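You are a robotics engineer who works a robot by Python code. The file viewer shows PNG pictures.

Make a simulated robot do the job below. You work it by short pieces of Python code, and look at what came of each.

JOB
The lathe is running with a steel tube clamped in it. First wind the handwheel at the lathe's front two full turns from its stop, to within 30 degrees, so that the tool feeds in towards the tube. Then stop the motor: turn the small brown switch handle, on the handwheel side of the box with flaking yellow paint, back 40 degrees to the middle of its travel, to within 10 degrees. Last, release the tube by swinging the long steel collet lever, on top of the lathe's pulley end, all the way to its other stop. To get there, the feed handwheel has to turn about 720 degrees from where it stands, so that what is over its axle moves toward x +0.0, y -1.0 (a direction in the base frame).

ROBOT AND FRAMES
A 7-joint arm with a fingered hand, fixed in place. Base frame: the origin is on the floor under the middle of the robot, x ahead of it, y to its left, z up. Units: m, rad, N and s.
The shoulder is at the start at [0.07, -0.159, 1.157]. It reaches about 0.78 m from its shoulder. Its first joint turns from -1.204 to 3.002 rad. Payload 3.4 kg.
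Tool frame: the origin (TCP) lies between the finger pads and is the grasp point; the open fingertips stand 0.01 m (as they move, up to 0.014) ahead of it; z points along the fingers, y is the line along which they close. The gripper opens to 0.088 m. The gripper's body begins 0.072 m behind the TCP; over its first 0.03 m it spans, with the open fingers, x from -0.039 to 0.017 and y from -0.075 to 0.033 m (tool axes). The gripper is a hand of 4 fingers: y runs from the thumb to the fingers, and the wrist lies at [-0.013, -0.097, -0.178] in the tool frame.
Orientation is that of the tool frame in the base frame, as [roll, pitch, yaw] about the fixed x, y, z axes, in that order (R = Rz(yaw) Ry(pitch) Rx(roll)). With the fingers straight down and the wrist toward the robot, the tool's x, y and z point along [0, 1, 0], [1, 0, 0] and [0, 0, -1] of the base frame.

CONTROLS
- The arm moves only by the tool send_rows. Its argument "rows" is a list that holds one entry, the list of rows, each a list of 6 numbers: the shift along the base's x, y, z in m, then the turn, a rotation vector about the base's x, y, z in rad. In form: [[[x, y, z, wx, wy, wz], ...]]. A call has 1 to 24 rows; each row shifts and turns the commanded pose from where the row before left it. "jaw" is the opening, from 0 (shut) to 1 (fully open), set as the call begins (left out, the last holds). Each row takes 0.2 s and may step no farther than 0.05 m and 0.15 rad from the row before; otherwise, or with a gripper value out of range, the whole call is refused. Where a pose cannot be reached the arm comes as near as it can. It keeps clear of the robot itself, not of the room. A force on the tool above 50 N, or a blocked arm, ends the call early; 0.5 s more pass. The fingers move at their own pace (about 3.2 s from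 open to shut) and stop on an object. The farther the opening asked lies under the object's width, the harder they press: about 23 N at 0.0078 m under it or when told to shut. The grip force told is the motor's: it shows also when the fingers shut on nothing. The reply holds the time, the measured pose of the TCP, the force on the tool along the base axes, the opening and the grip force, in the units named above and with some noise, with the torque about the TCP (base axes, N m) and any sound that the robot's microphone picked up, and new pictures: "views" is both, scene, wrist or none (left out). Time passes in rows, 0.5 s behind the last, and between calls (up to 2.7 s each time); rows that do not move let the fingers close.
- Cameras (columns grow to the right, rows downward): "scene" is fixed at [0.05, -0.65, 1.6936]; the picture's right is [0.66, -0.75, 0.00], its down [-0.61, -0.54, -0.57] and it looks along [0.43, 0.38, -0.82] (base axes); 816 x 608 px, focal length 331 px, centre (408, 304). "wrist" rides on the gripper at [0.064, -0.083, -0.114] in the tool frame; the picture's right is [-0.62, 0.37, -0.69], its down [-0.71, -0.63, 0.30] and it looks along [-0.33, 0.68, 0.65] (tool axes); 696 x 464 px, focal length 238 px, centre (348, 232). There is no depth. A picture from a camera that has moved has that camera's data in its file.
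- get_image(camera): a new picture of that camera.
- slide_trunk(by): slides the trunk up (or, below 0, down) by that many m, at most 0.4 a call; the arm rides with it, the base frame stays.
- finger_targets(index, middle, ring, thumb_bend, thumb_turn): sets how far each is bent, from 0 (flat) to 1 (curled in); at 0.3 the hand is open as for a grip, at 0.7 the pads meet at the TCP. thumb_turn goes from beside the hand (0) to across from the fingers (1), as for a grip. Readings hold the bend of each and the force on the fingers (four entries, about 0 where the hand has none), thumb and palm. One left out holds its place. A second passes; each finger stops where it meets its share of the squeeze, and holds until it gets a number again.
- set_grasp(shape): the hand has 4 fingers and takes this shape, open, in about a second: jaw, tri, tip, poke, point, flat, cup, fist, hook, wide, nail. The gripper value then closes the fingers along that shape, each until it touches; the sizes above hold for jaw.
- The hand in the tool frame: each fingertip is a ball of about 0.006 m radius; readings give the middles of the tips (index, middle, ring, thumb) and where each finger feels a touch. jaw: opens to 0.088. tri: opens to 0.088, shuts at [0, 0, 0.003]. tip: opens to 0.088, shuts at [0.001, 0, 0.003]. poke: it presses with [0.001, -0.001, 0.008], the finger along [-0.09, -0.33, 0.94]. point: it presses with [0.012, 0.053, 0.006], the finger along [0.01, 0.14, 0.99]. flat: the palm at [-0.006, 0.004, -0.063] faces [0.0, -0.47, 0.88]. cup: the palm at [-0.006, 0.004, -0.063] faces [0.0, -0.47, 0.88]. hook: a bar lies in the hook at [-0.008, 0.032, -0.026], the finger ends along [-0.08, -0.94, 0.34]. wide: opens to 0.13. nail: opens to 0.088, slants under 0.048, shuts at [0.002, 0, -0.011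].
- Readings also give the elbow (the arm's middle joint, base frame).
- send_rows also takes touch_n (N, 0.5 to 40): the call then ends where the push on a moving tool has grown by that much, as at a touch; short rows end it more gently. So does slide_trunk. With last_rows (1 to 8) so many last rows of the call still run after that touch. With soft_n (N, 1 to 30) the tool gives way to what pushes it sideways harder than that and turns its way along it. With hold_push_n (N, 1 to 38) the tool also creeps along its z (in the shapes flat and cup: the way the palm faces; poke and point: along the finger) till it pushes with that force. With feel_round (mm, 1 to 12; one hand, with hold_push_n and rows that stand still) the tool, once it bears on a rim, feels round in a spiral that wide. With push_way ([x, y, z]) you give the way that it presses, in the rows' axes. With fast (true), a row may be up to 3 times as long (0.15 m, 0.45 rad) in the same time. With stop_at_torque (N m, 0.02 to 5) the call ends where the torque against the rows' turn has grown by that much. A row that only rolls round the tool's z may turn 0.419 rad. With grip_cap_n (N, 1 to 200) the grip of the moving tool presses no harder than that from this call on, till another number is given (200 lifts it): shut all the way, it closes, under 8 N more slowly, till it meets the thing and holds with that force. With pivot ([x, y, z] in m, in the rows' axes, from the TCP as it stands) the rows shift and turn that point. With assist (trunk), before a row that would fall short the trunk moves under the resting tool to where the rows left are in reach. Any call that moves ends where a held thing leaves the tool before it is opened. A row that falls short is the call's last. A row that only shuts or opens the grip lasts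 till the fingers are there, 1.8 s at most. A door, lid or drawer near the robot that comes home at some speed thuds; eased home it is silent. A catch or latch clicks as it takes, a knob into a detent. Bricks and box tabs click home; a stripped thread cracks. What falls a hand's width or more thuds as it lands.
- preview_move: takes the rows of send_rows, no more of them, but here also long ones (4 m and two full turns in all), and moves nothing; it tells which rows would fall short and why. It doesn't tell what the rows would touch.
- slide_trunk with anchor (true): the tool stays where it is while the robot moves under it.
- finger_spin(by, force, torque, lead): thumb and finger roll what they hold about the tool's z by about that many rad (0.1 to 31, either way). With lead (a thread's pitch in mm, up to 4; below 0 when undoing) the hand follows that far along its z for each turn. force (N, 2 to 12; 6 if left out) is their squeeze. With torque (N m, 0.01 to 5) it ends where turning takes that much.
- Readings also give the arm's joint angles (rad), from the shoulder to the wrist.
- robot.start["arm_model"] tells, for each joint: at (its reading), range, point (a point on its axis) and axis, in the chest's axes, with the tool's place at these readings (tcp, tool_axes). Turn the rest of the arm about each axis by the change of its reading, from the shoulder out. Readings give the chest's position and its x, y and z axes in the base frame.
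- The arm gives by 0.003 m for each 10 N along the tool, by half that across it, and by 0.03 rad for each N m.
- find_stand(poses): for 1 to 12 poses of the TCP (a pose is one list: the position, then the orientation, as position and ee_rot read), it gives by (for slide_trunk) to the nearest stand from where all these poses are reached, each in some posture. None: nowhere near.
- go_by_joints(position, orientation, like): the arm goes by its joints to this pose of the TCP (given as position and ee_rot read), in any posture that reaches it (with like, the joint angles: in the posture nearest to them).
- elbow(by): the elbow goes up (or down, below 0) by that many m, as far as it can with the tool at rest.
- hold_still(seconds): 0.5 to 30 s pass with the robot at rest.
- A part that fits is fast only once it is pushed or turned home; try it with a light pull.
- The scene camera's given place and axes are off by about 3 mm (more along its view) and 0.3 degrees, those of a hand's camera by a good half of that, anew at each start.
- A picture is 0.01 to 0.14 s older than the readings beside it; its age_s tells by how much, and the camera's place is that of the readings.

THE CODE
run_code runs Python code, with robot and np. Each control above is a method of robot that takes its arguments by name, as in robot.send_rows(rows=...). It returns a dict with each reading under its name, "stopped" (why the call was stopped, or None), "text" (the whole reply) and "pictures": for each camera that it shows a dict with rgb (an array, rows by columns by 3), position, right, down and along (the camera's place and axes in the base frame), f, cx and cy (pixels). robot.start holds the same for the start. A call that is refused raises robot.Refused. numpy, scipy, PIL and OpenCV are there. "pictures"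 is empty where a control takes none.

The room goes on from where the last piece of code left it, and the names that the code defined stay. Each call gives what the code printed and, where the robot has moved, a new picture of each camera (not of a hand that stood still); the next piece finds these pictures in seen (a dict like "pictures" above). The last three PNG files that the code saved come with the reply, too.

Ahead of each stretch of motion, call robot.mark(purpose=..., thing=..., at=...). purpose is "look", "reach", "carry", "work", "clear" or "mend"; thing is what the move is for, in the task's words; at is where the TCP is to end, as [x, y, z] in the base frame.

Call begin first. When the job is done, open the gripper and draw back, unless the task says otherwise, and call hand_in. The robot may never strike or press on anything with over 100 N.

Request:
begin()

```text
The code runs in /workdir/runs/start0.
t: 0.0
position: [0.2659, -0.3746, 1.3867]
ee_rot: [3.141, -0.001, 1.572]
ft_force: [0.1, 0.1, -0.5]
torque: [0.02, 0.0, -0.01]
grip_width: 0.0875
gripper_force: 0.0
shape: jaw
bend: [0.3, 0.3, 0.3, 0.3, 0.97]
finger forces: [0.0, 0.0, 0.0, 0.1, 0.1, 0.1]
fingertips: [[0.0046, 0.0496, 0.0021], [-0.0092, 0.0498, 0.003], [-0.023, 0.0502, -0.0004], [-0.0002, -0.0502, 0.0012]]
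joint angles: [2.866, -0.215, -1.621, 1.384, -2.18, 1.85, 1.868]
elbow: [0.1432, -0.1272, 1.427]
trunk travel left (down, up): [-0.779, 0.061]
chest position: [-0.0004, -0.0017, 1.1567]
chest axes: [[1.0, 0.0, 0.0001], [0.0, 1.0, 0.0011], [-0.0001, -0.0011, 1.0]]
at 0 s; pictures: scene, wrist
```

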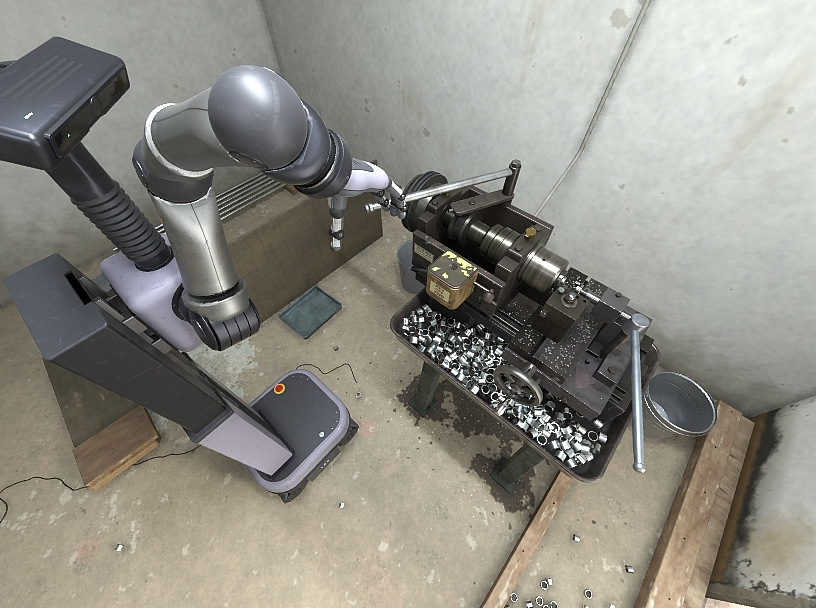

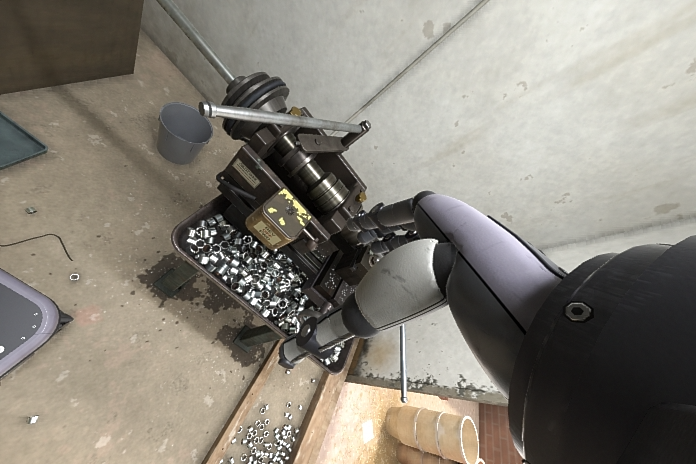

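```python
from PIL import Image
import json
s=robot.start
print({k:v for k,v in s.items() if k not in('pictures','text')})
for k,p in s['pictures'].items():
    print(k,{a:b for a,b in p.items() if a!='rgb'})
def crop(p,box,sc,name):
    im=Image.fromarray(p['rgb']).crop(box)
    im=im.resize((im.width*sc,im.height*sc),Image.BICUBIC); im.save(name)
S0=s['pictures']['scene'];W0=s['pictures']['wrist']
crop(S0,(380,140,680,490),4,'a.png')
crop(W0,(160,50,440,380),4,'b.png')
```

```text
{'stopped': None, 't': 0.0, 'position': [0.2659, -0.3746, 1.3867], 'ee_rot': [3.141, -0.001, 1.572], 'ft_force': [0.1, 0.1, -0.5], 'torque': [0.02, 0.0, -0.01], 'grip_width': 0.0875, 'gripper_force': 0.0, 'shape': 'jaw', 'bend': [0.3, 0.3, 0.3, 0.3, 0.97], 'finger forces': [0.0, 0.0, 0.0, 0.1, 0.1, 0.1], 'fingertips': [[0.0046, 0.0496, 0.0021], [-0.0092, 0.0498, 0.003], [-0.023, 0.0502, -0.0004], [-0.0002, -0.0502, 0.0012]], 'joint angles': [2.866, -0.215, -1.621, 1.384, -2.18, 1.85, 1.868], 'elbow': [0.1432, -0.1272, 1.427], 'trunk travel left (down, up)': [-0.779, 0.061], 'chest position': [-0.0004, -0.0017, 1.1567], 'chest axes': [[1.0, 0.0, 0.0001], [0.0, 1.0, 0.0011], [-0.0001, -0.0011, 1.0]], 'arm_model': {'at': [2.8667, -0.21485, -1.62106, 1.38335, -2.17939, 1.85022, 1.8682], 'range': [[-1.15192, 2.96706], [-0.40143, 2.56563], [-2.56563, 2.56563], [0.03491, 2.51327], [-2.86234, 2.86234], [-2.00713, 2.00713], [-3.00197, 3.00197]], 'point': [[0.0701, -0.0908, 0.0004], [0.0701, -0.1575, 0.0005], [0.0924, -0.1395, 0.0793], [0.1446, -0.1254, 0.2697], [0.1575, -0.2001, 0.3315], [0.1691, -0.3827, 0.4092], [0.2022, -0.3827, 0.3653]], 'axis': [[0.0, -1.0, 0.0011], [0.9624, -0.0003, -0.2716], [0.2653, 0.2143, 0.94], [0.9641, -0.0495, -0.2608], [0.0587, -0.9185, 0.391], [0.7636, 0.2936, 0.5751],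 [0.6019, -0.0012, -0.7986]], 'slides': [False, False, False, False, False, False, False], 'tcp': [0.266, -0.3703, 0.2313], 'tool_axes': [[0.0002, 1.0, -0.0014], [1.0, -0.0002, 0.0001], [0.0001, -0.0014, -1.0]]}}
scene {'position': array([ 0.05  , -0.65  ,  1.6936]), 'right': array([ 0.6635, -0.7481,  0.    ]), 'down': array([-0.6133, -0.544 , -0.5726]), 'along': array([ 0.4284,  0.38  , -0.8198]), 'f': 331.0, 'cx': 408.0, 'cy': 304.0, 'age_s': 0.1}
wrist {'position': array([ 0.1826, -0.3089,  1.5012]), 'right': array([ 0.3683, -0.6209,  0.692 ]), 'down': array([-0.6305, -0.7138, -0.305 ]), 'along': array([ 0.6833, -0.324 , -0.6543]), 'f': 237.8, 'cx': 348.0, 'cy': 232.0, 'age_s': 0.105}
at 0 s; pictures: a.png, b.png
```

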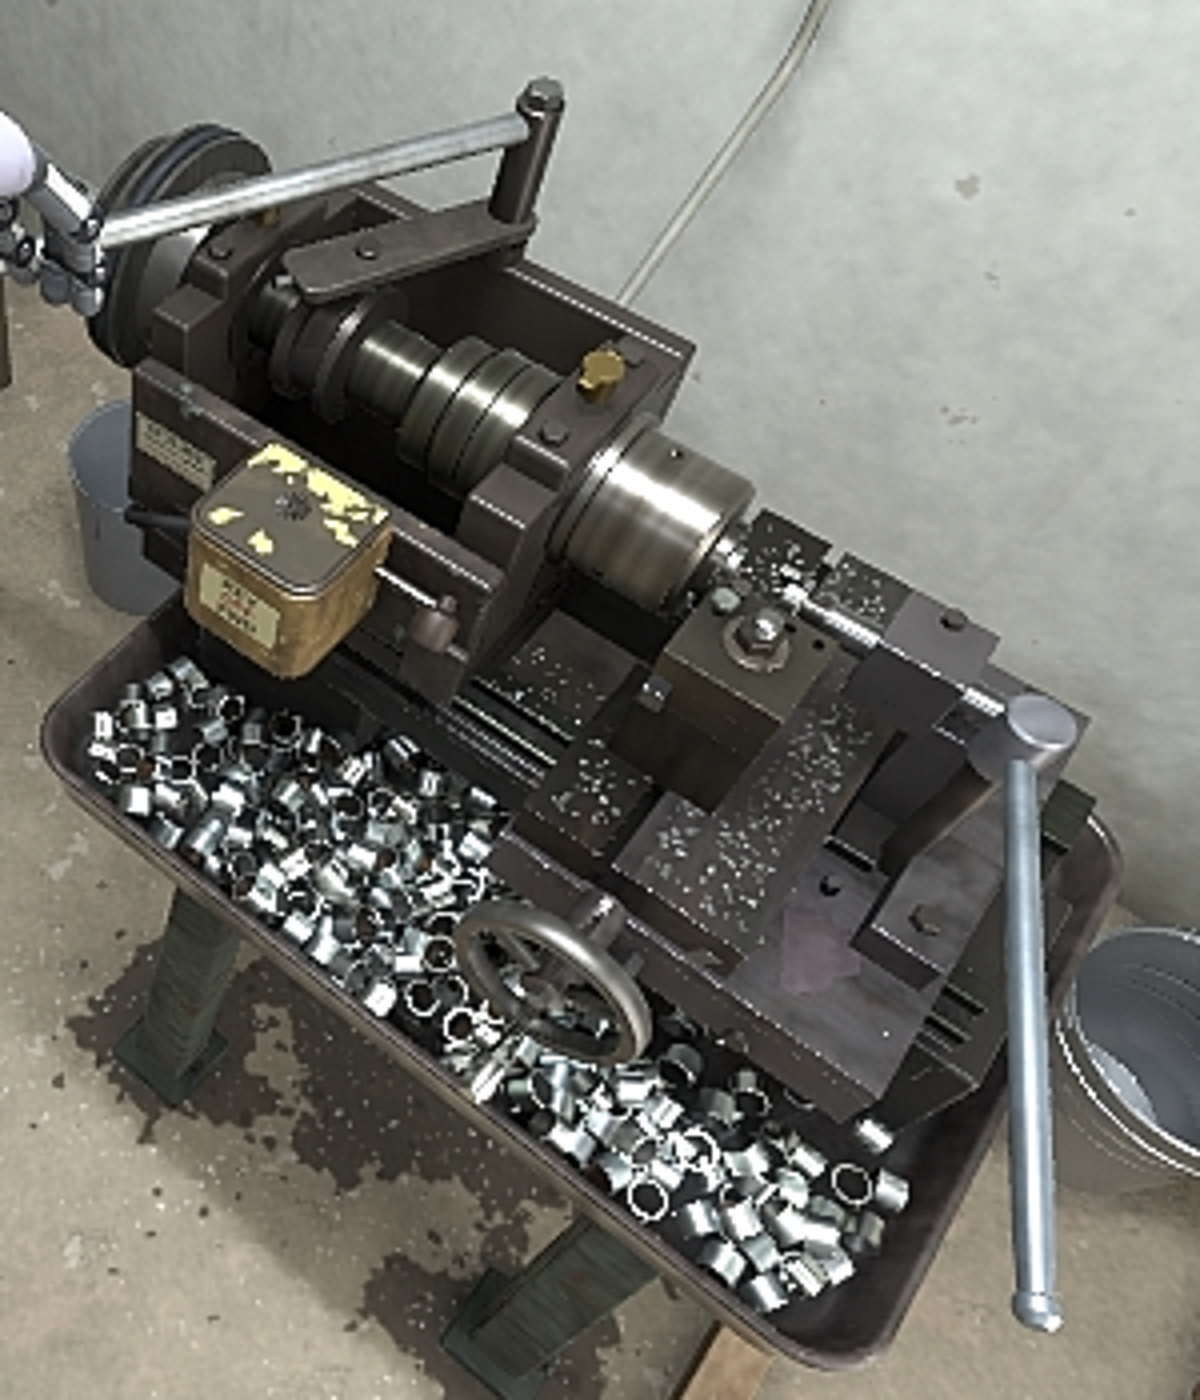

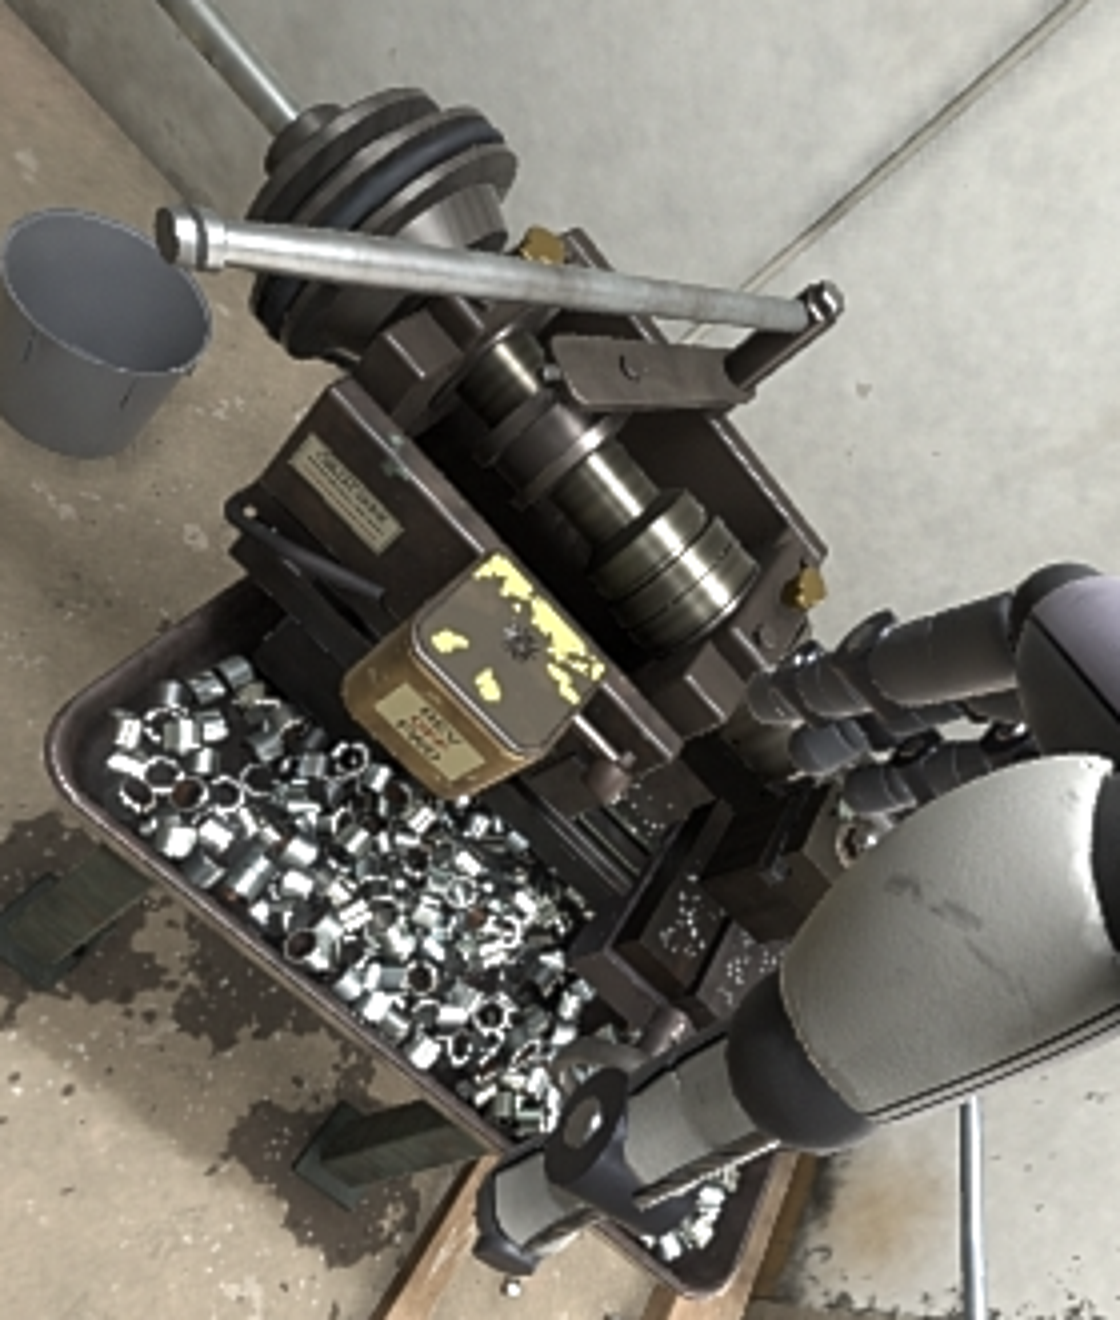

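```python
def avg(cam,n=6):
    ps=[robot.get_image(camera=cam) for _ in range(n)]
    ps=[p['pictures'][cam] if 'pictures' in p else p for p in ps]
    q=dict(ps[-1]); q['rgb']=np.mean([p['rgb'].astype(float) for p in ps],0).round().astype(np.uint8)
    return q
S0=avg('scene');W0=avg('wrist')
def crop(p,box,sc,name,g=1.0):
    a=(255*(p['rgb']/255.)**g).astype(np.uint8)
    im=Image.fromarray(a).crop(box)
    im=im.resize((im.width*sc,im.height*sc),Image.BICUBIC); im.save(name)
def ray(p,u,v):
    d=np.array(p['along'])+np.array(p['right'])*(u-p['cx'])/p['f']+np.array(p['down'])*(v-p['cy'])/p['f']
    return np.array(p['position']),d/np.linalg.norm(d)
def tri(*obs):
    A=np.zeros((3,3));b=np.zeros(3);rs=[]
    for p,u,v in obs:
        o,d=ray(p,u,v);M=np.eye(3)-np.outer(d,d);A+=M;b+=M@o;rs.append((o,M))
    x=np.linalg.solve(A,b)
    return x.round(4),[round(float(np.linalg.norm(M@(x-o))),4) for o,M in rs]
def proj(p,x):
    d=np.array(x)-p['position'];z=d@p['along']
    return np.array([p['cx']+p['f']*(d@p['right'])/z,p['cy']+p['f']*(d@p['down'])/z]).T
def hit(p,u,v,ax,val):
    o,d=ray(p,u,v);return (o+d*(val-o[ax])/d[ax]).round(4)
sa=lambda u,v:(S0,380+u/4,140+v/4)
wa=lambda u,v:(W0,160+u/4,50+v/4)
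print('post top',tri(sa(541,92),wa(824,298)))
print('plate pin',tri(sa(367,251),wa(630,365)))
print('brass',tri(sa(602,367),wa(808,585)))
print('box ctr',tri(sa(292,505),wa(520,641)))
print('sw knob',tri(sa(433,628),wa(606,780)))
print('lever end',tri((S0,368,208),wa(170,237)))
print('hub',tri(sa(600,910),wa(668,1022)))
crop(S0,(480,345,560,425),12,'a.png',0.8)
crop(S0,(420,240,520,320),10,'b.png',0.7)
crop(W0,(260,190,350,270),12,'c.png',0.7)
```

```text
post top (array([ 0.8111, -0.3393,  1.2089]), [0.0002, 0.0002])
plate pin (array([ 0.7117, -0.2921,  1.1217]), [0.0013, 0.0013])
brass (array([ 0.6982, -0.472 ,  1.1357]), [0.0003, 0.0003])
box ctr (array([ 0.5387, -0.3674,  1.0669]), [0.0002, 0.0002])
sw knob (array([ 0.5512, -0.4748,  1.0196]), [0.0011, 0.0011])
lever end (array([ 0.4581, -0.1605,  1.1822]), [0.0027, 0.0027])
hub (array([ 0.501 , -0.65  ,  0.9371]), [0.0007, 0.0007])
at 3 s; pictures: a.png, b.png, c.png
```

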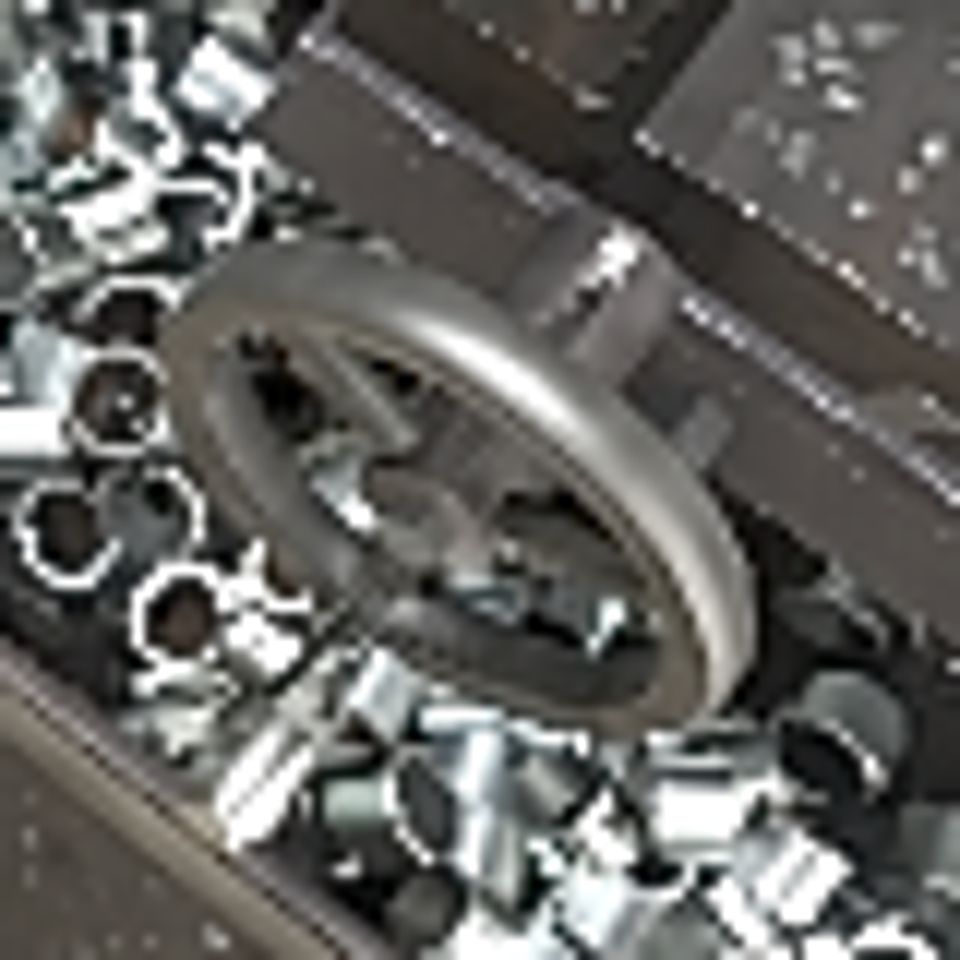

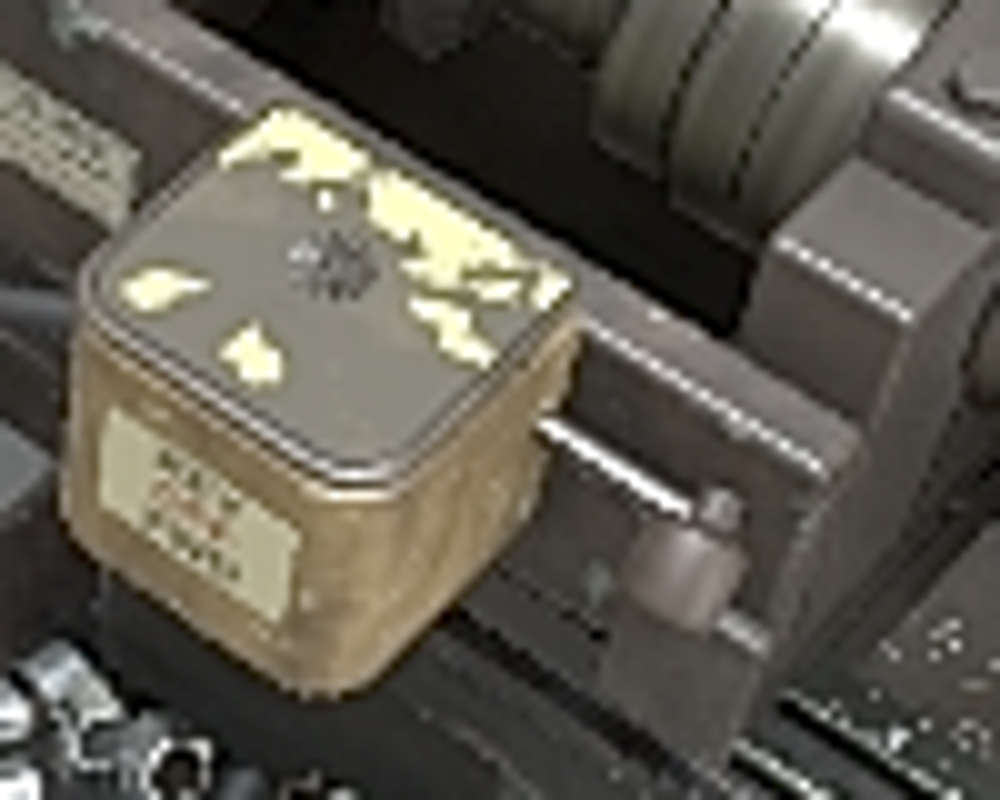

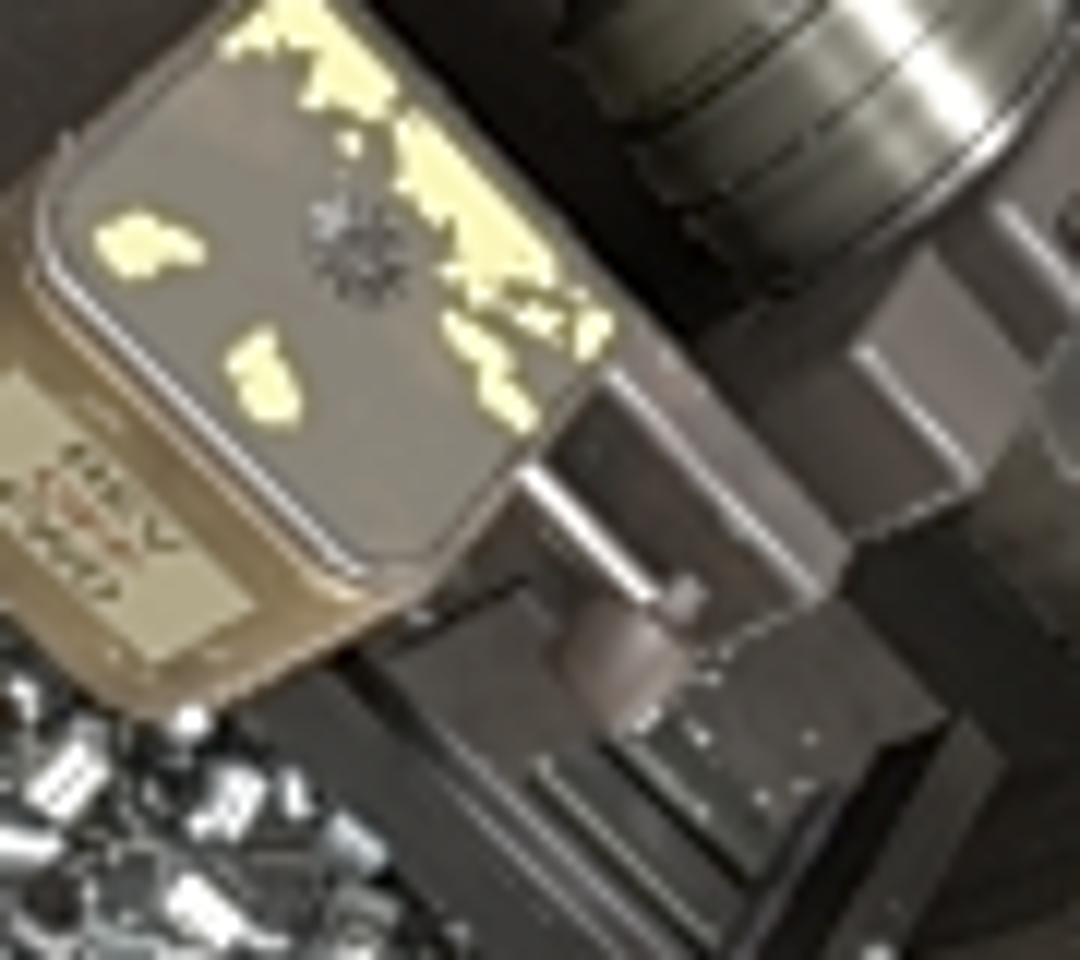

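```python
from scipy.optimize import least_squares
from scipy.spatial.transform import Rotation as Rot
from PIL import ImageDraw
print('tail lever end',tri(sa(1037,1310),(W0,405,400)))
sb=lambda u,v:(S0,420+u/10,240+v/10)
wb=lambda u,v:(W0,260+u/12,190+v/12)
sw=lambda u,v:(S0,480+u/12,345+v/12)
print('flake1',tri(sb(160,288),wb(145,245)))
print('flake2',tri(sb(253,357),wb(265,380)))
print('edge a',tri(sb(780,242),wb(857,346)))
print('edge b',tri(sb(910,316),wb(975,480)))
print('edge c',tri(sb(825,472),wb(815,600)))
print('bolt',tri(sb(68,25),wa(397,442)))
print('sw nub',tri(sb(717,507),wb(682,597)))
print('sw knob',tri(sb(682,578),wb(622,662)))
print('sw shaft end',tri(sb(685,508),wb(652,598)))
# edge directions
for a,b,z in [(sb(585,322),sb(825,472),1.06),(sa(150,368),sb(825,472),1.06),(sw(305,40),sw(955,497),0.95),(sa(615,868),sa(730,955),0.97)]:
    A=hit(*a,2,z);B=hit(*b,2,z);print(A,B,np.degrees(np.arctan2(*(B-A)[[1,0]])))
crop(W0,(270,270,360,380),10,'c.png',0.7)
pts=[(160,345),(200,275),(300,238),(450,285),(600,385),(720,530),(755,640),(715,715),(620,738),(500,705),(280,580),(190,460)]
def tor_res(c,R,r,obs,yaw=0):
    th=np.linspace(0,2*np.pi,721)
    e=np.array([-np.sin(yaw),np.cos(yaw),0])
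    P=np.array(c)+R*(np.outer(np.cos(th),e)+np.outer(np.sin(th),[0,0,1]))
    out=[]
    for ob in obs:
        o,d=ray(*ob);q=P-o;out.append(np.linalg.norm(q-np.outer(q@d,d),axis=1).min()-r)
    return np.array(out)
inner=[(340,320),(450,372),(560,470),(640,590),(650,650),(235,350)]
obsS=[sw(*p) for p in pts+inner]
for z in (0.91,0.92,0.93,0.94):
    x0=hit(*sw(455,485),2,z)
    r=least_squares(lambda x:tor_res([x[0],x[1],z],x[2],x[3],obsS),[x0[0],x0[1],0.062,0.009],diff_step=1e-3)
    print(z,r.x.round(4),np.abs(r.fun).max(), 'handle root',hit(*sw(370,600),0,r.x[0]-0.009),'tip',hit(*sw(235,815),2,z-r.x[2]))
```

```text
tail lever end (array([ 0.3709, -0.8739,  1.0936]), [0.0003, 0.0003])
flake1 (array([ 0.5042, -0.3401,  1.0653]), [0.0008, 0.0008])
flake2 (array([ 0.5011, -0.3719,  1.0667]), [0.0006, 0.0006])
edge a (array([ 0.6013, -0.4545,  1.087 ]), [0.0001, 0.0001])
edge b (array([ 0.597 , -0.4921,  1.0917]), [0.0005, 0.0005])
edge c (array([ 0.5759, -0.4927,  1.0517]), [0.0007, 0.0007])
bolt (array([ 0.5954, -0.2401,  1.032 ]), [0.0059, 0.0059])
sw nub (array([ 0.5643, -0.4737,  1.0329]), [0.0004, 0.0004])
sw knob (array([ 0.5506, -0.4758,  1.0191]), [0.0001, 0.0001])
sw shaft end (array([ 0.5579, -0.4681,  1.0335]), [0.0006, 0.0006])
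[ 0.5708 -0.4239  1.06  ] [ 0.57   -0.4945  1.06  ] -90.64921617463233
[ 0.5793 -0.2154  1.06  ] [ 0.57   -0.4945  1.06  ] -91.90846890008167
[ 0.4992 -0.5779  0.95  ] [ 0.4978 -0.7258  0.95  ] -90.54233736075024
[ 0.5122 -0.6431  0.97  ] [ 0.5071 -0.7202  0.97  ] -93.78447990948791
0.91 [ 0.4532 -0.6502  0.0575  0.0082] 0.0028514317237754248 handle root [ 0.4442 -0.6517  0.8668] tip [ 0.3922 -0.655   0.8525]
0.92 [ 0.4481 -0.6502  0.0568  0.0081] 0.002815093348280147 handle root [ 0.4391 -0.6516  0.8776] tip [ 0.3878 -0.6549  0.8632]
0.93 [ 0.4429 -0.6501  0.0561  0.008 ] 0.0027823777057736625 handle root [ 0.4339 -0.6516  0.8884] tip [ 0.3835 -0.6549  0.8739]
0.94 [ 0.4378 -0.6501  0.0553  0.0079] 0.0027417106647233506 handle root [ 0.4288 -0.6516  0.8992] tip [ 0.3791 -0.6548  0.8847]
at 3 s; pictures: c.png
```

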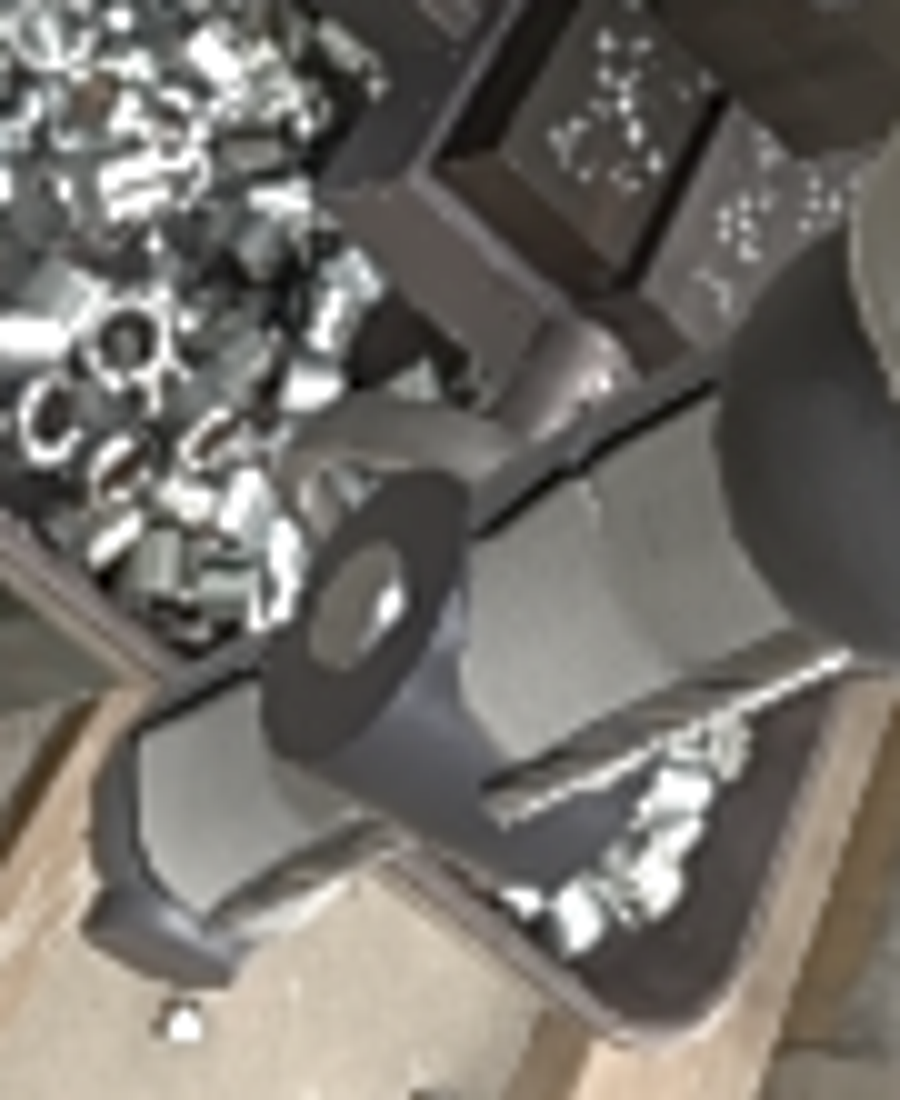

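```python
ww=lambda u,v:(W0,270+u/10,270+v/10)
obsW=[ww(*p) for p in [(280,460),(310,420),(350,393),(430,400),(500,432),(340,462),(400,467)]]
obsS=[sw(*p) for p in pts+inner[:-1]]
r=least_squares(lambda x:tor_res(x[:3],x[3],x[4],obsS+obsW),[0.448,-0.65,0.92,0.057,0.008],diff_step=1e-3)
print(r.x.round(4),r.fun.round(4))
print('apron corner',tri(sw(305,40),ww(420,172)),tri(sw(640,135),ww(640,290)))
# tray front rim: line along y seen in both
for z in (0.72,0.76,0.78,0.8,0.82,0.84):
    print(z,hit(*sa(200,890),2,z),hit(*sa(700,1290),2,z),hit(*wa(150,880),2,z),hit(*wa(480,1135),2,z))
AM=s['arm_model']
def fk(q,chest=np.array([0,-0.0017,1.1567])):
    R=np.eye(3);t=np.zeros(3);pts=[]
    for i in range(7):
        p=np.array(AM['point'][i]);a=np.array(AM['axis'][i]);a=a/np.linalg.norm(a)
        pts.append(R@p+t+chest)
        Ri=Rot.from_rotvec(a*(q[i]-AM['at'][i])).as_matrix()
        t=t+R@(p-Ri@p);R=R@Ri
    return R@np.array(AM['tcp'])+t+chest,R@np.array(AM['tool_axes']).T,np.array(pts)
print(fk(s['joint angles']))
print(fk([0,0,0,0,0,0,0]))
def Rof(z,y):
    z=np.array(z,float);z/=np.linalg.norm(z);y=np.array(y,float);y-=z*(y@z);y/=np.linalg.norm(y)
    return np.column_stack([np.cross(y,z),y,z])
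eul=lambda R:Rot.from_matrix(R).as_euler('xyz')
```

```text
[ 0.4357 -0.6502  0.9443  0.055   0.0079] [-0.0009 -0.0024  0.0006  0.0004  0.0003 -0.0005  0.0002  0.0001  0.0002
 -0.0003  0.0029  0.001  -0.0024 -0.0019  0.0005  0.0025 -0.0003 -0.0003
 -0.0017  0.0015  0.0013 -0.0006 -0.0006  0.0004]
apron corner (array([ 0.5077, -0.5767,  0.9382]), [0.0012, 0.0012]) (array([ 0.5127, -0.6413,  0.9697]), [0.0007, 0.0007])
0.72 [ 0.4349 -0.4025  0.72  ] [ 0.4321 -0.8393  0.72  ] [ 0.422  -0.3392  0.72  ] [ 0.4276 -0.6675  0.72  ]
0.76 [ 0.4191 -0.4127  0.76  ] [ 0.4164 -0.8315  0.76  ] [ 0.4097 -0.3377  0.76  ] [ 0.415  -0.6492  0.76  ]
0.78 [ 0.4112 -0.4177  0.78  ] [ 0.4086 -0.8277  0.78  ] [ 0.4036 -0.3369  0.78  ] [ 0.4088 -0.64    0.78  ]
0.8 [ 0.4033 -0.4228  0.8   ] [ 0.4007 -0.8238  0.8   ] [ 0.3974 -0.3362  0.8   ] [ 0.4025 -0.6309  0.8   ]
0.82 [ 0.3954 -0.4279  0.82  ] [ 0.3929 -0.8199  0.82  ] [ 0.3913 -0.3354  0.82  ] [ 0.3962 -0.6217  0.82  ]
0.84 [ 0.3875 -0.433   0.84  ] [ 0.385 -0.816  0.84 ] [ 0.3852 -0.3346  0.84  ] [ 0.39   -0.6125  0.84  ]
(array([ 0.26605889, -0.37202548,  1.38768608]), array([[ 4.76788597e-04,  9.99999331e-01, -1.07717809e-03],
       [ 1.00000013e+00, -4.78248907e-04, -1.22588270e-03],
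       [-1.22641688e-03, -1.07687147e-03, -9.99999653e-01]]), array([[ 0.0701    , -0.0925    ,  1.1571    ],
       [ 0.07010002, -0.1592    ,  1.1572    ],
       [ 0.09245446, -0.14118773,  1.23598177],
       [ 0.14478882, -0.12705825,  1.4263427 ],
       [ 0.15772539, -0.20178997,  1.48809668],
       [ 0.16936485, -0.3844295 ,  1.56569782],
       [ 0.20241317, -0.38443106,  1.52175891]]))
(array([ 0.04027815, -0.14730975,  0.38474232]), array([[-1.92936577e-04,  7.98541049e-01, -6.01940721e-01],
       [ 1.00000052e+00, -4.23930156e-04, -8.82709833e-04],
       [-9.59992550e-04, -6.01940249e-01, -7.98541520e-01]]), array([[ 0.0701    , -0.0925    ,  1.1571    ],
       [ 0.07010723, -0.15920006,  1.15714774],
       [ 0.07003932, -0.15925489,  1.07329834],
       [ 0.04144042, -0.15949082,  0.87744672],
       [ 0.07000733, -0.15956683,  0.78390707],
       [ 0.06994883, -0.15968495,  0.58512429],
       [ 0.06999966, -0.15976478,  0.53014419]]))
at 3 s; pictures: none, as the robot has not moved
```

```python
lo=np.array(AM['range'])[:,0];hi=np.array(AM['range'])[:,1]
def ik(p,R,q0,chest=np.array([0,-0.0017,1.1567]),w=0.003):
    def f(q):
        x,Rq,_=fk(q,chest)
        return np.r_[x-p,0.3*Rot.from_matrix(Rq@R.T).as_rotvec(),w*(q-q0)]
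    r=least_squares(f,np.clip(q0,lo+0.021,hi-0.021),bounds=(lo+0.02,hi-0.02))
    return r.x,np.linalg.norm(r.fun[:6])
Rw=Rof([1,0,0],[0,-1,0])
rng=np.random.default_rng(0)
np.set_printoptions(precision=4,suppress=True,linewidth=170)
q0=np.array(s['joint angles'])
res=[]
for i in range(30):
    q,e=ik(np.array([0.40,-0.65,0.94]),Rw,q0 if i==0 else rng.uniform(lo,hi),w=0.001)
    if e<2e-3:res.append((np.linalg.norm(q-q0),q,fk(q)[2][3],min((q-lo).min(),(hi-q).min())))
for r_ in sorted(res,key=lambda a:a[0]):print(round(r_[0],2),r_[1].round(2),r_[2].round(2),round(r_[3],2))
def line_rows(p0,R0,p1,R1,n,ease=True):
    t=np.linspace(0,1,n+1)
    if ease:
        v=np.minimum(1,np.minimum(np.arange(n)+1,n-np.arange(n))/3.);t=np.r_[0,np.cumsum(v)]/v.sum()
    w=Rot.from_matrix(R1@R0.T).as_rotvec()
    return [list(np.r_[(np.array(p1)-p0)*d,w*d]) for d in np.diff(t)]
p0=np.array(s['position']);R0=Rot.from_euler('xyz',s['ee_rot']).as_matrix()
rows=line_rows(p0,R0,[0.32,-0.652,0.895],Rw,20)
print(np.abs(rows).max(0))
print(robot.preview_move(rows=[rows]))
```

```text
2.41 [ 2.95  1.46 -0.89  1.36 -0.91  0.99  1.52] [ 0.09 -0.44  1.16] 0.02
2.45 [ 2.75  1.43 -0.74  1.36 -0.88  1.02  1.55] [ 0.1  -0.44  1.17] 0.22
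3.02 [ 1.44  0.59 -0.83  1.36  0.12  1.39  2.45] [ 0.29 -0.33  1.11] 0.55
3.46 [ 2.02  1.85  0.48  1.36 -1.21  0.69  1.3 ] [ 0.02 -0.43  1.11] 0.72
3.48 [ 2.13  1.91  0.47  1.36 -1.26  0.63  1.26] [ 0.01 -0.43  1.09] 0.66
3.54 [ 2.25  2.    0.47  1.36 -1.35  0.53  1.22] [ 0.   -0.42  1.07] 0.56
3.66 [ 1.57  1.71  0.73  1.36 -1.08  0.83  1.39] [ 0.05 -0.44  1.14] 0.85
4.1 [ 1.07  1.67  1.14  1.36 -1.02  0.89  1.44] [ 0.06 -0.44  1.15] 0.9
4.36 [ 0.82  1.66  1.36  1.36 -1.    0.91  1.45] [ 0.07 -0.44  1.15] 0.91
4.45 [ 1.28  0.48 -0.96  1.36 -2.84 -1.35 -0.52] [ 0.29 -0.31  1.07] 0.02
5.01 [ 0.24  1.66  1.88  1.36 -0.95  0.95  1.49] [ 0.08 -0.44  1.16] 0.69
5.01 [ 0.24  1.66  1.88  1.36 -0.95  0.96  1.49] [ 0.08 -0.44  1.16] 0.69
5.07 [ 0.19  1.66  1.92  1.36 -0.95  0.96  1.49] [ 0.08 -0.44  1.16] 0.65
5.1 [ 0.16  1.66  1.94  1.36 -0.95  0.96  1.49] [ 0.08 -0.44  1.16] 0.62
5.79 [-0.43  0.72 -2.43  1.36  0.54 -0.08 -1.3 ] [ 0.01 -0.36  0.97] 0.13
5.9 [-0.53  1.73  2.5   1.36 -0.86  1.04  1.57] [ 0.1  -0.44  1.17] 0.06
6.37 [2.77 2.47 0.75 1.36 2.69 0.07 2.76] [ 0.01 -0.35  0.96] 0.09
6.4 [ 2.63  2.35  0.65  1.36  1.2  -0.15 -1.84] [-0.   -0.37  0.99] 0.22
6.44 [ 0.42  0.28 -1.72  1.36  1.09  0.82 -2.98] [ 0.18 -0.26  0.92] 0.02
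6.44 [ 0.42  0.27 -1.72  1.36  1.09  0.82 -2.98] [ 0.18 -0.26  0.92] 0.02
6.44 [ 0.42  0.28 -1.72  1.36  1.09  0.82 -2.98] [ 0.18 -0.26  0.92] 0.02
6.78 [ 2.07  1.15 -0.47  1.36  2.55 -1.23 -1.34] [ 0.17 -0.42  1.18] 0.31
7.57 [ 0.65  1.66  1.51  1.36  2.16 -0.93 -1.68] [ 0.07 -0.44  1.15] 0.71
8.23 [-0.2   1.69  2.26  1.36  2.23 -0.99 -1.62] [ 0.09 -0.44  1.16] 0.31
[0.003  0.0154 0.0273 0.0672 0.0671 0.0672]
{'stopped': None, 'text': 'every row is in reach\nfingertips at the last pose, as now bent (base frame): [[0.322, -0.698, 0.901], [0.323, -0.699, 0.887], [0.32, -0.699, 0.873], [0.321, -0.599, 0.896]]', 'every row is in reach': '', 'fingertips at the last pose, as now bent (base frame)': [[0.322, -0.698, 0.901], [0.323, -0.699, 0.887], [0.32, -0.699, 0.873], [0.321, -0.599, 0.896]], 'pictures': {}}
at 6 s; pictures: scene, wrist
```

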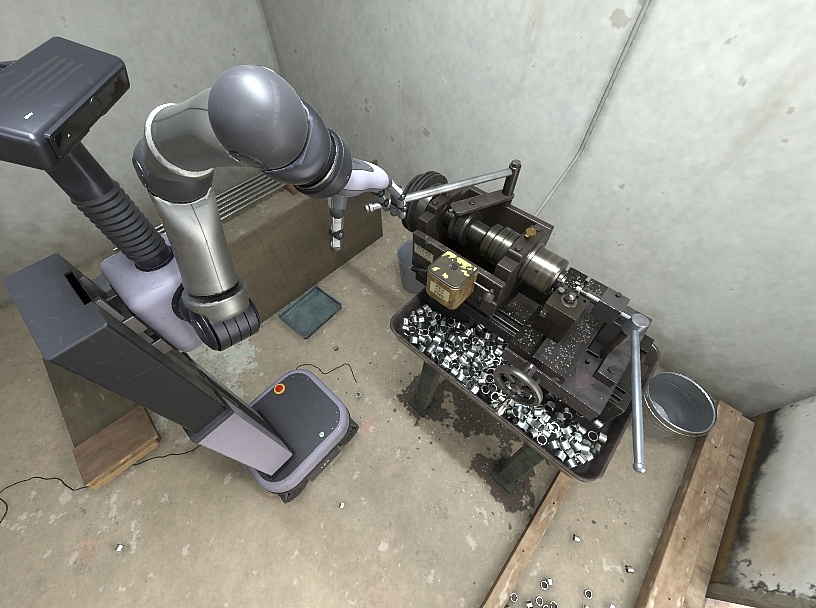

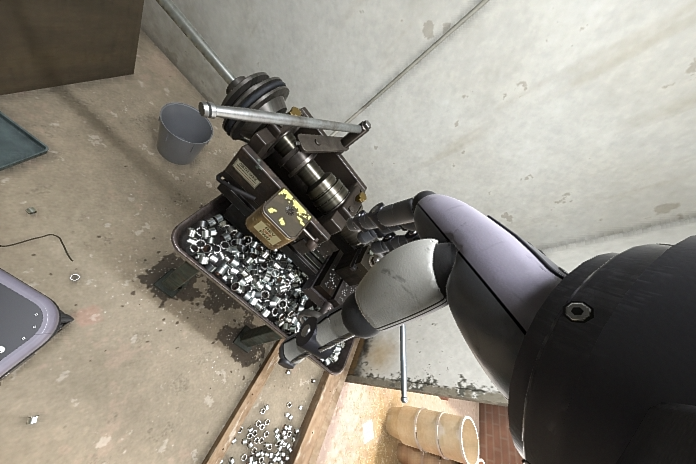

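```python
camT=dict(position=R0.T@(W0['position']-p0),right=R0.T@W0['right'],down=R0.T@W0['down'],along=R0.T@W0['along'])
def camat(p,R):
    return dict(position=p+R@camT['position'],right=R@camT['right'],down=R@camT['down'],along=R@camT['along'],f=237.8,cx=348,cy=232)
p=p0.copy();R=R0.copy();q=q0.copy()
for i,r_ in enumerate(rows):
    p=p+r_[:3];R=Rot.from_rotvec(r_[3:]).as_matrix()@R
    c=camat(p,R);q,e=ik(p,R,q)
    print(i,p.round(3),c['position'].round(2),proj(c,[0.55,-0.475,1.02]).round(),proj(c,[0.437,-0.65,0.94]).round(),proj(c,[0.39,-0.65,0.885]).round(),q.round(2),fk(q)[2][3].round(2))
```

```text
0 [ 0.267 -0.38   1.378] [ 0.18 -0.32  1.49] [311. 245.] [320. 326.] [300. 344.] [ 2.86 -0.2  -1.62  1.43 -2.16  1.82  1.86] [ 0.15 -0.13  1.43]
1 [ 0.269 -0.39   1.359] [ 0.18 -0.33  1.47] [309. 246.] [324. 329.] [305. 349.] [ 2.86 -0.19 -1.62  1.51 -2.13  1.77  1.85] [ 0.15 -0.13  1.43]
2 [ 0.272 -0.405  1.332] [ 0.18 -0.34  1.44] [305. 246.] [330. 332.] [313. 355.] [ 2.86 -0.17 -1.63  1.62 -2.07  1.69  1.84] [ 0.15 -0.14  1.43]
3 [ 0.275 -0.421  1.305] [ 0.18 -0.36  1.41] [300. 246.] [337. 333.] [321. 360.] [ 2.86 -0.13 -1.62  1.71 -2.01  1.62  1.82] [ 0.15 -0.15  1.43]
4 [ 0.278 -0.436  1.277] [ 0.18 -0.38  1.38] [295. 246.] [343. 333.] [330. 363.] [ 2.86 -0.07 -1.61  1.79 -1.94  1.56  1.8 ] [ 0.15 -0.17  1.43]
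5 [ 0.281 -0.452  1.25 ] [ 0.18 -0.39  1.35] [288. 245.] [349. 331.] [338. 365.] [ 2.86 -0.01 -1.6   1.86 -1.87  1.5   1.77] [ 0.15 -0.18  1.43]
6 [ 0.284 -0.467  1.223] [ 0.18 -0.41  1.32] [280. 245.] [353. 328.] [346. 365.] [ 2.87  0.07 -1.58  1.91 -1.79  1.45  1.74] [ 0.14 -0.21  1.42]
7 [ 0.287 -0.482  1.195] [ 0.18 -0.42  1.29] [270. 244.] [357. 323.] [354. 363.] [ 2.88  0.16 -1.56  1.94 -1.7   1.4   1.7 ] [ 0.14 -0.23  1.42]
8 [ 0.29  -0.498  1.168] [ 0.18 -0.44  1.26] [258. 244.] [359. 317.] [360. 359.] [ 2.89  0.26 -1.53  1.96 -1.62  1.37  1.66] [ 0.14 -0.26  1.41]
9 [ 0.293 -0.513  1.141] [ 0.18 -0.45  1.23] [243. 245.] [359. 310.] [366. 355.] [ 2.91  0.37 -1.51  1.97 -1.53  1.34  1.62] [ 0.13 -0.29  1.4 ]
10 [ 0.296 -0.529  1.114] [ 0.18 -0.47  1.2 ] [226. 247.] [357. 303.] [369. 348.] [ 2.92  0.49 -1.48  1.96 -1.44  1.32  1.59] [ 0.12 -0.32  1.38]
11 [ 0.299 -0.544  1.086] [ 0.19 -0.48  1.17] [205. 251.] [352. 295.] [370. 341.] [ 2.94  0.61 -1.45  1.93 -1.36  1.31  1.56] [ 0.12 -0.34  1.36]
12 [ 0.302 -0.56   1.059] [ 0.19 -0.49  1.14] [181. 257.] [345. 287.] [369. 333.] [ 2.95  0.74 -1.43  1.89 -1.28  1.31  1.55] [ 0.11 -0.37  1.34]
13 [ 0.305 -0.575  1.032] [ 0.19 -0.51  1.11] [151. 266.] [334. 279.] [365. 325.] [ 2.95  0.87 -1.4   1.83 -1.2   1.31  1.55] [ 0.11 -0.39  1.31]
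14 [ 0.308 -0.59   1.004] [ 0.19 -0.52  1.08] [115. 279.] [320. 273.] [358. 318.] [ 2.95  0.99 -1.36  1.76 -1.13  1.31  1.56] [ 0.1  -0.41  1.28]
15 [ 0.311 -0.606  0.977] [ 0.19 -0.53  1.05] [ 70. 299.] [302. 268.] [347. 311.] [ 2.95  1.12 -1.32  1.67 -1.06  1.3   1.58] [ 0.1  -0.42  1.25]
16 [ 0.314 -0.621  0.95 ] [ 0.2  -0.54  1.02] [ 13. 327.] [280. 265.] [333. 305.] [ 2.95  1.25 -1.28  1.57 -1.01  1.28  1.61] [ 0.09 -0.43  1.22]
17 [ 0.317 -0.637  0.922] [ 0.2  -0.56  0.99] [-63. 370.] [252. 265.] [313. 302.] [ 2.95  1.38 -1.22  1.45 -0.98  1.25  1.65] [ 0.08 -0.44  1.18]
18 [ 0.319 -0.647  0.904] [ 0.2  -0.56  0.97] [-129.  410.] [230. 268.] [297. 301.] [ 2.95  1.47 -1.18  1.36 -0.96  1.22  1.67] [ 0.08 -0.44  1.16]
19 [ 0.32  -0.652  0.895] [ 0.21 -0.57  0.96] [-169.  436.] [217. 270.] [288. 302.] [ 2.95  1.51 -1.15  1.32 -0.96  1.21  1.69] [ 0.08 -0.44  1.15]
at 6 s; pictures: none, as the robot has not moved
```

```python
def show(r,keys=('stopped','t','position','ee_rot','ft_force','torque','grip_width','gripper_force','bend','finger forces','joint angles','elbow')):
    print(r['text'])
cur=dict(p=p0.copy(),R=R0.copy())
def pose(r): return np.array(r['position']),Rot.from_euler('xyz',r['ee_rot']).as_matrix()
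def send(rows,**k):
    global last
    rows=[[float(v) for v in r_] for r_ in rows]
    last=robot.send_rows(rows=[rows],**k)
    if last['stopped'] or 'soft_n' in k or 'hold_push_n' in k:
        cur['p'],cur['R']=pose(last)
    else:
        for r_ in rows:
            cur['p']=cur['p']+r_[:3];cur['R']=Rot.from_rotvec(r_[3:]).as_matrix()@cur['R']
    return last
def goto(p,R=None,n=8,**k):
    return send(line_rows(cur['p'],cur['R'],p,cur['R'] if R is None else R,n),**k)
robot.mark(purpose='reach',thing='handwheel',at=[0.405,-0.652,0.886])
r=send(rows[:14],jaw=0.7);show(r)
W1=avg('wrist');S1=avg('scene')
crop(W1,(100,210,210,320),9,'a.png',0.7)
crop(W1,(280,220,410,350),8,'b.png',0.7)
```

```text
t: 10.3
position: [0.3054, -0.5714, 1.0322]
ee_rot: [2.535, -1.101, 0.948]
ft_force: [1.0, 0.3, -0.9]
torque: [0.0, -0.02, -0.01]
grip_width: 0.0633
gripper_force: 0.1
shape: jaw
bend: [0.42, 0.42, 0.42, 0.41, 0.99]
finger forces: [0.0, 0.0, 0.0, 0.1, 0.0, 0.0]
fingertips: [[0.0046, 0.0361, 0.0026], [-0.0096, 0.0367, 0.0027], [-0.0235, 0.0376, 0.0002], [0.0001, -0.0371, 0.0025]]
joint angles: [2.621, 0.799, -1.318, 1.854, -1.033, 1.508, 1.639]
elbow: [0.1634, -0.3779, 1.3033]
joints allow a turn about the tool's z of: [1.047, -2.094]
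trunk travel left (down, up): [-0.779, 0.061]
chest position: [0.0009, -0.0022, 1.1564]
chest axes: [[1.0, 0.0, 0.0001], [0.0, 1.0, 0.0019], [-0.0001, -0.0019, 1.0]]
at 11 s; pictures: scene, wrist, a.png, b.png
```

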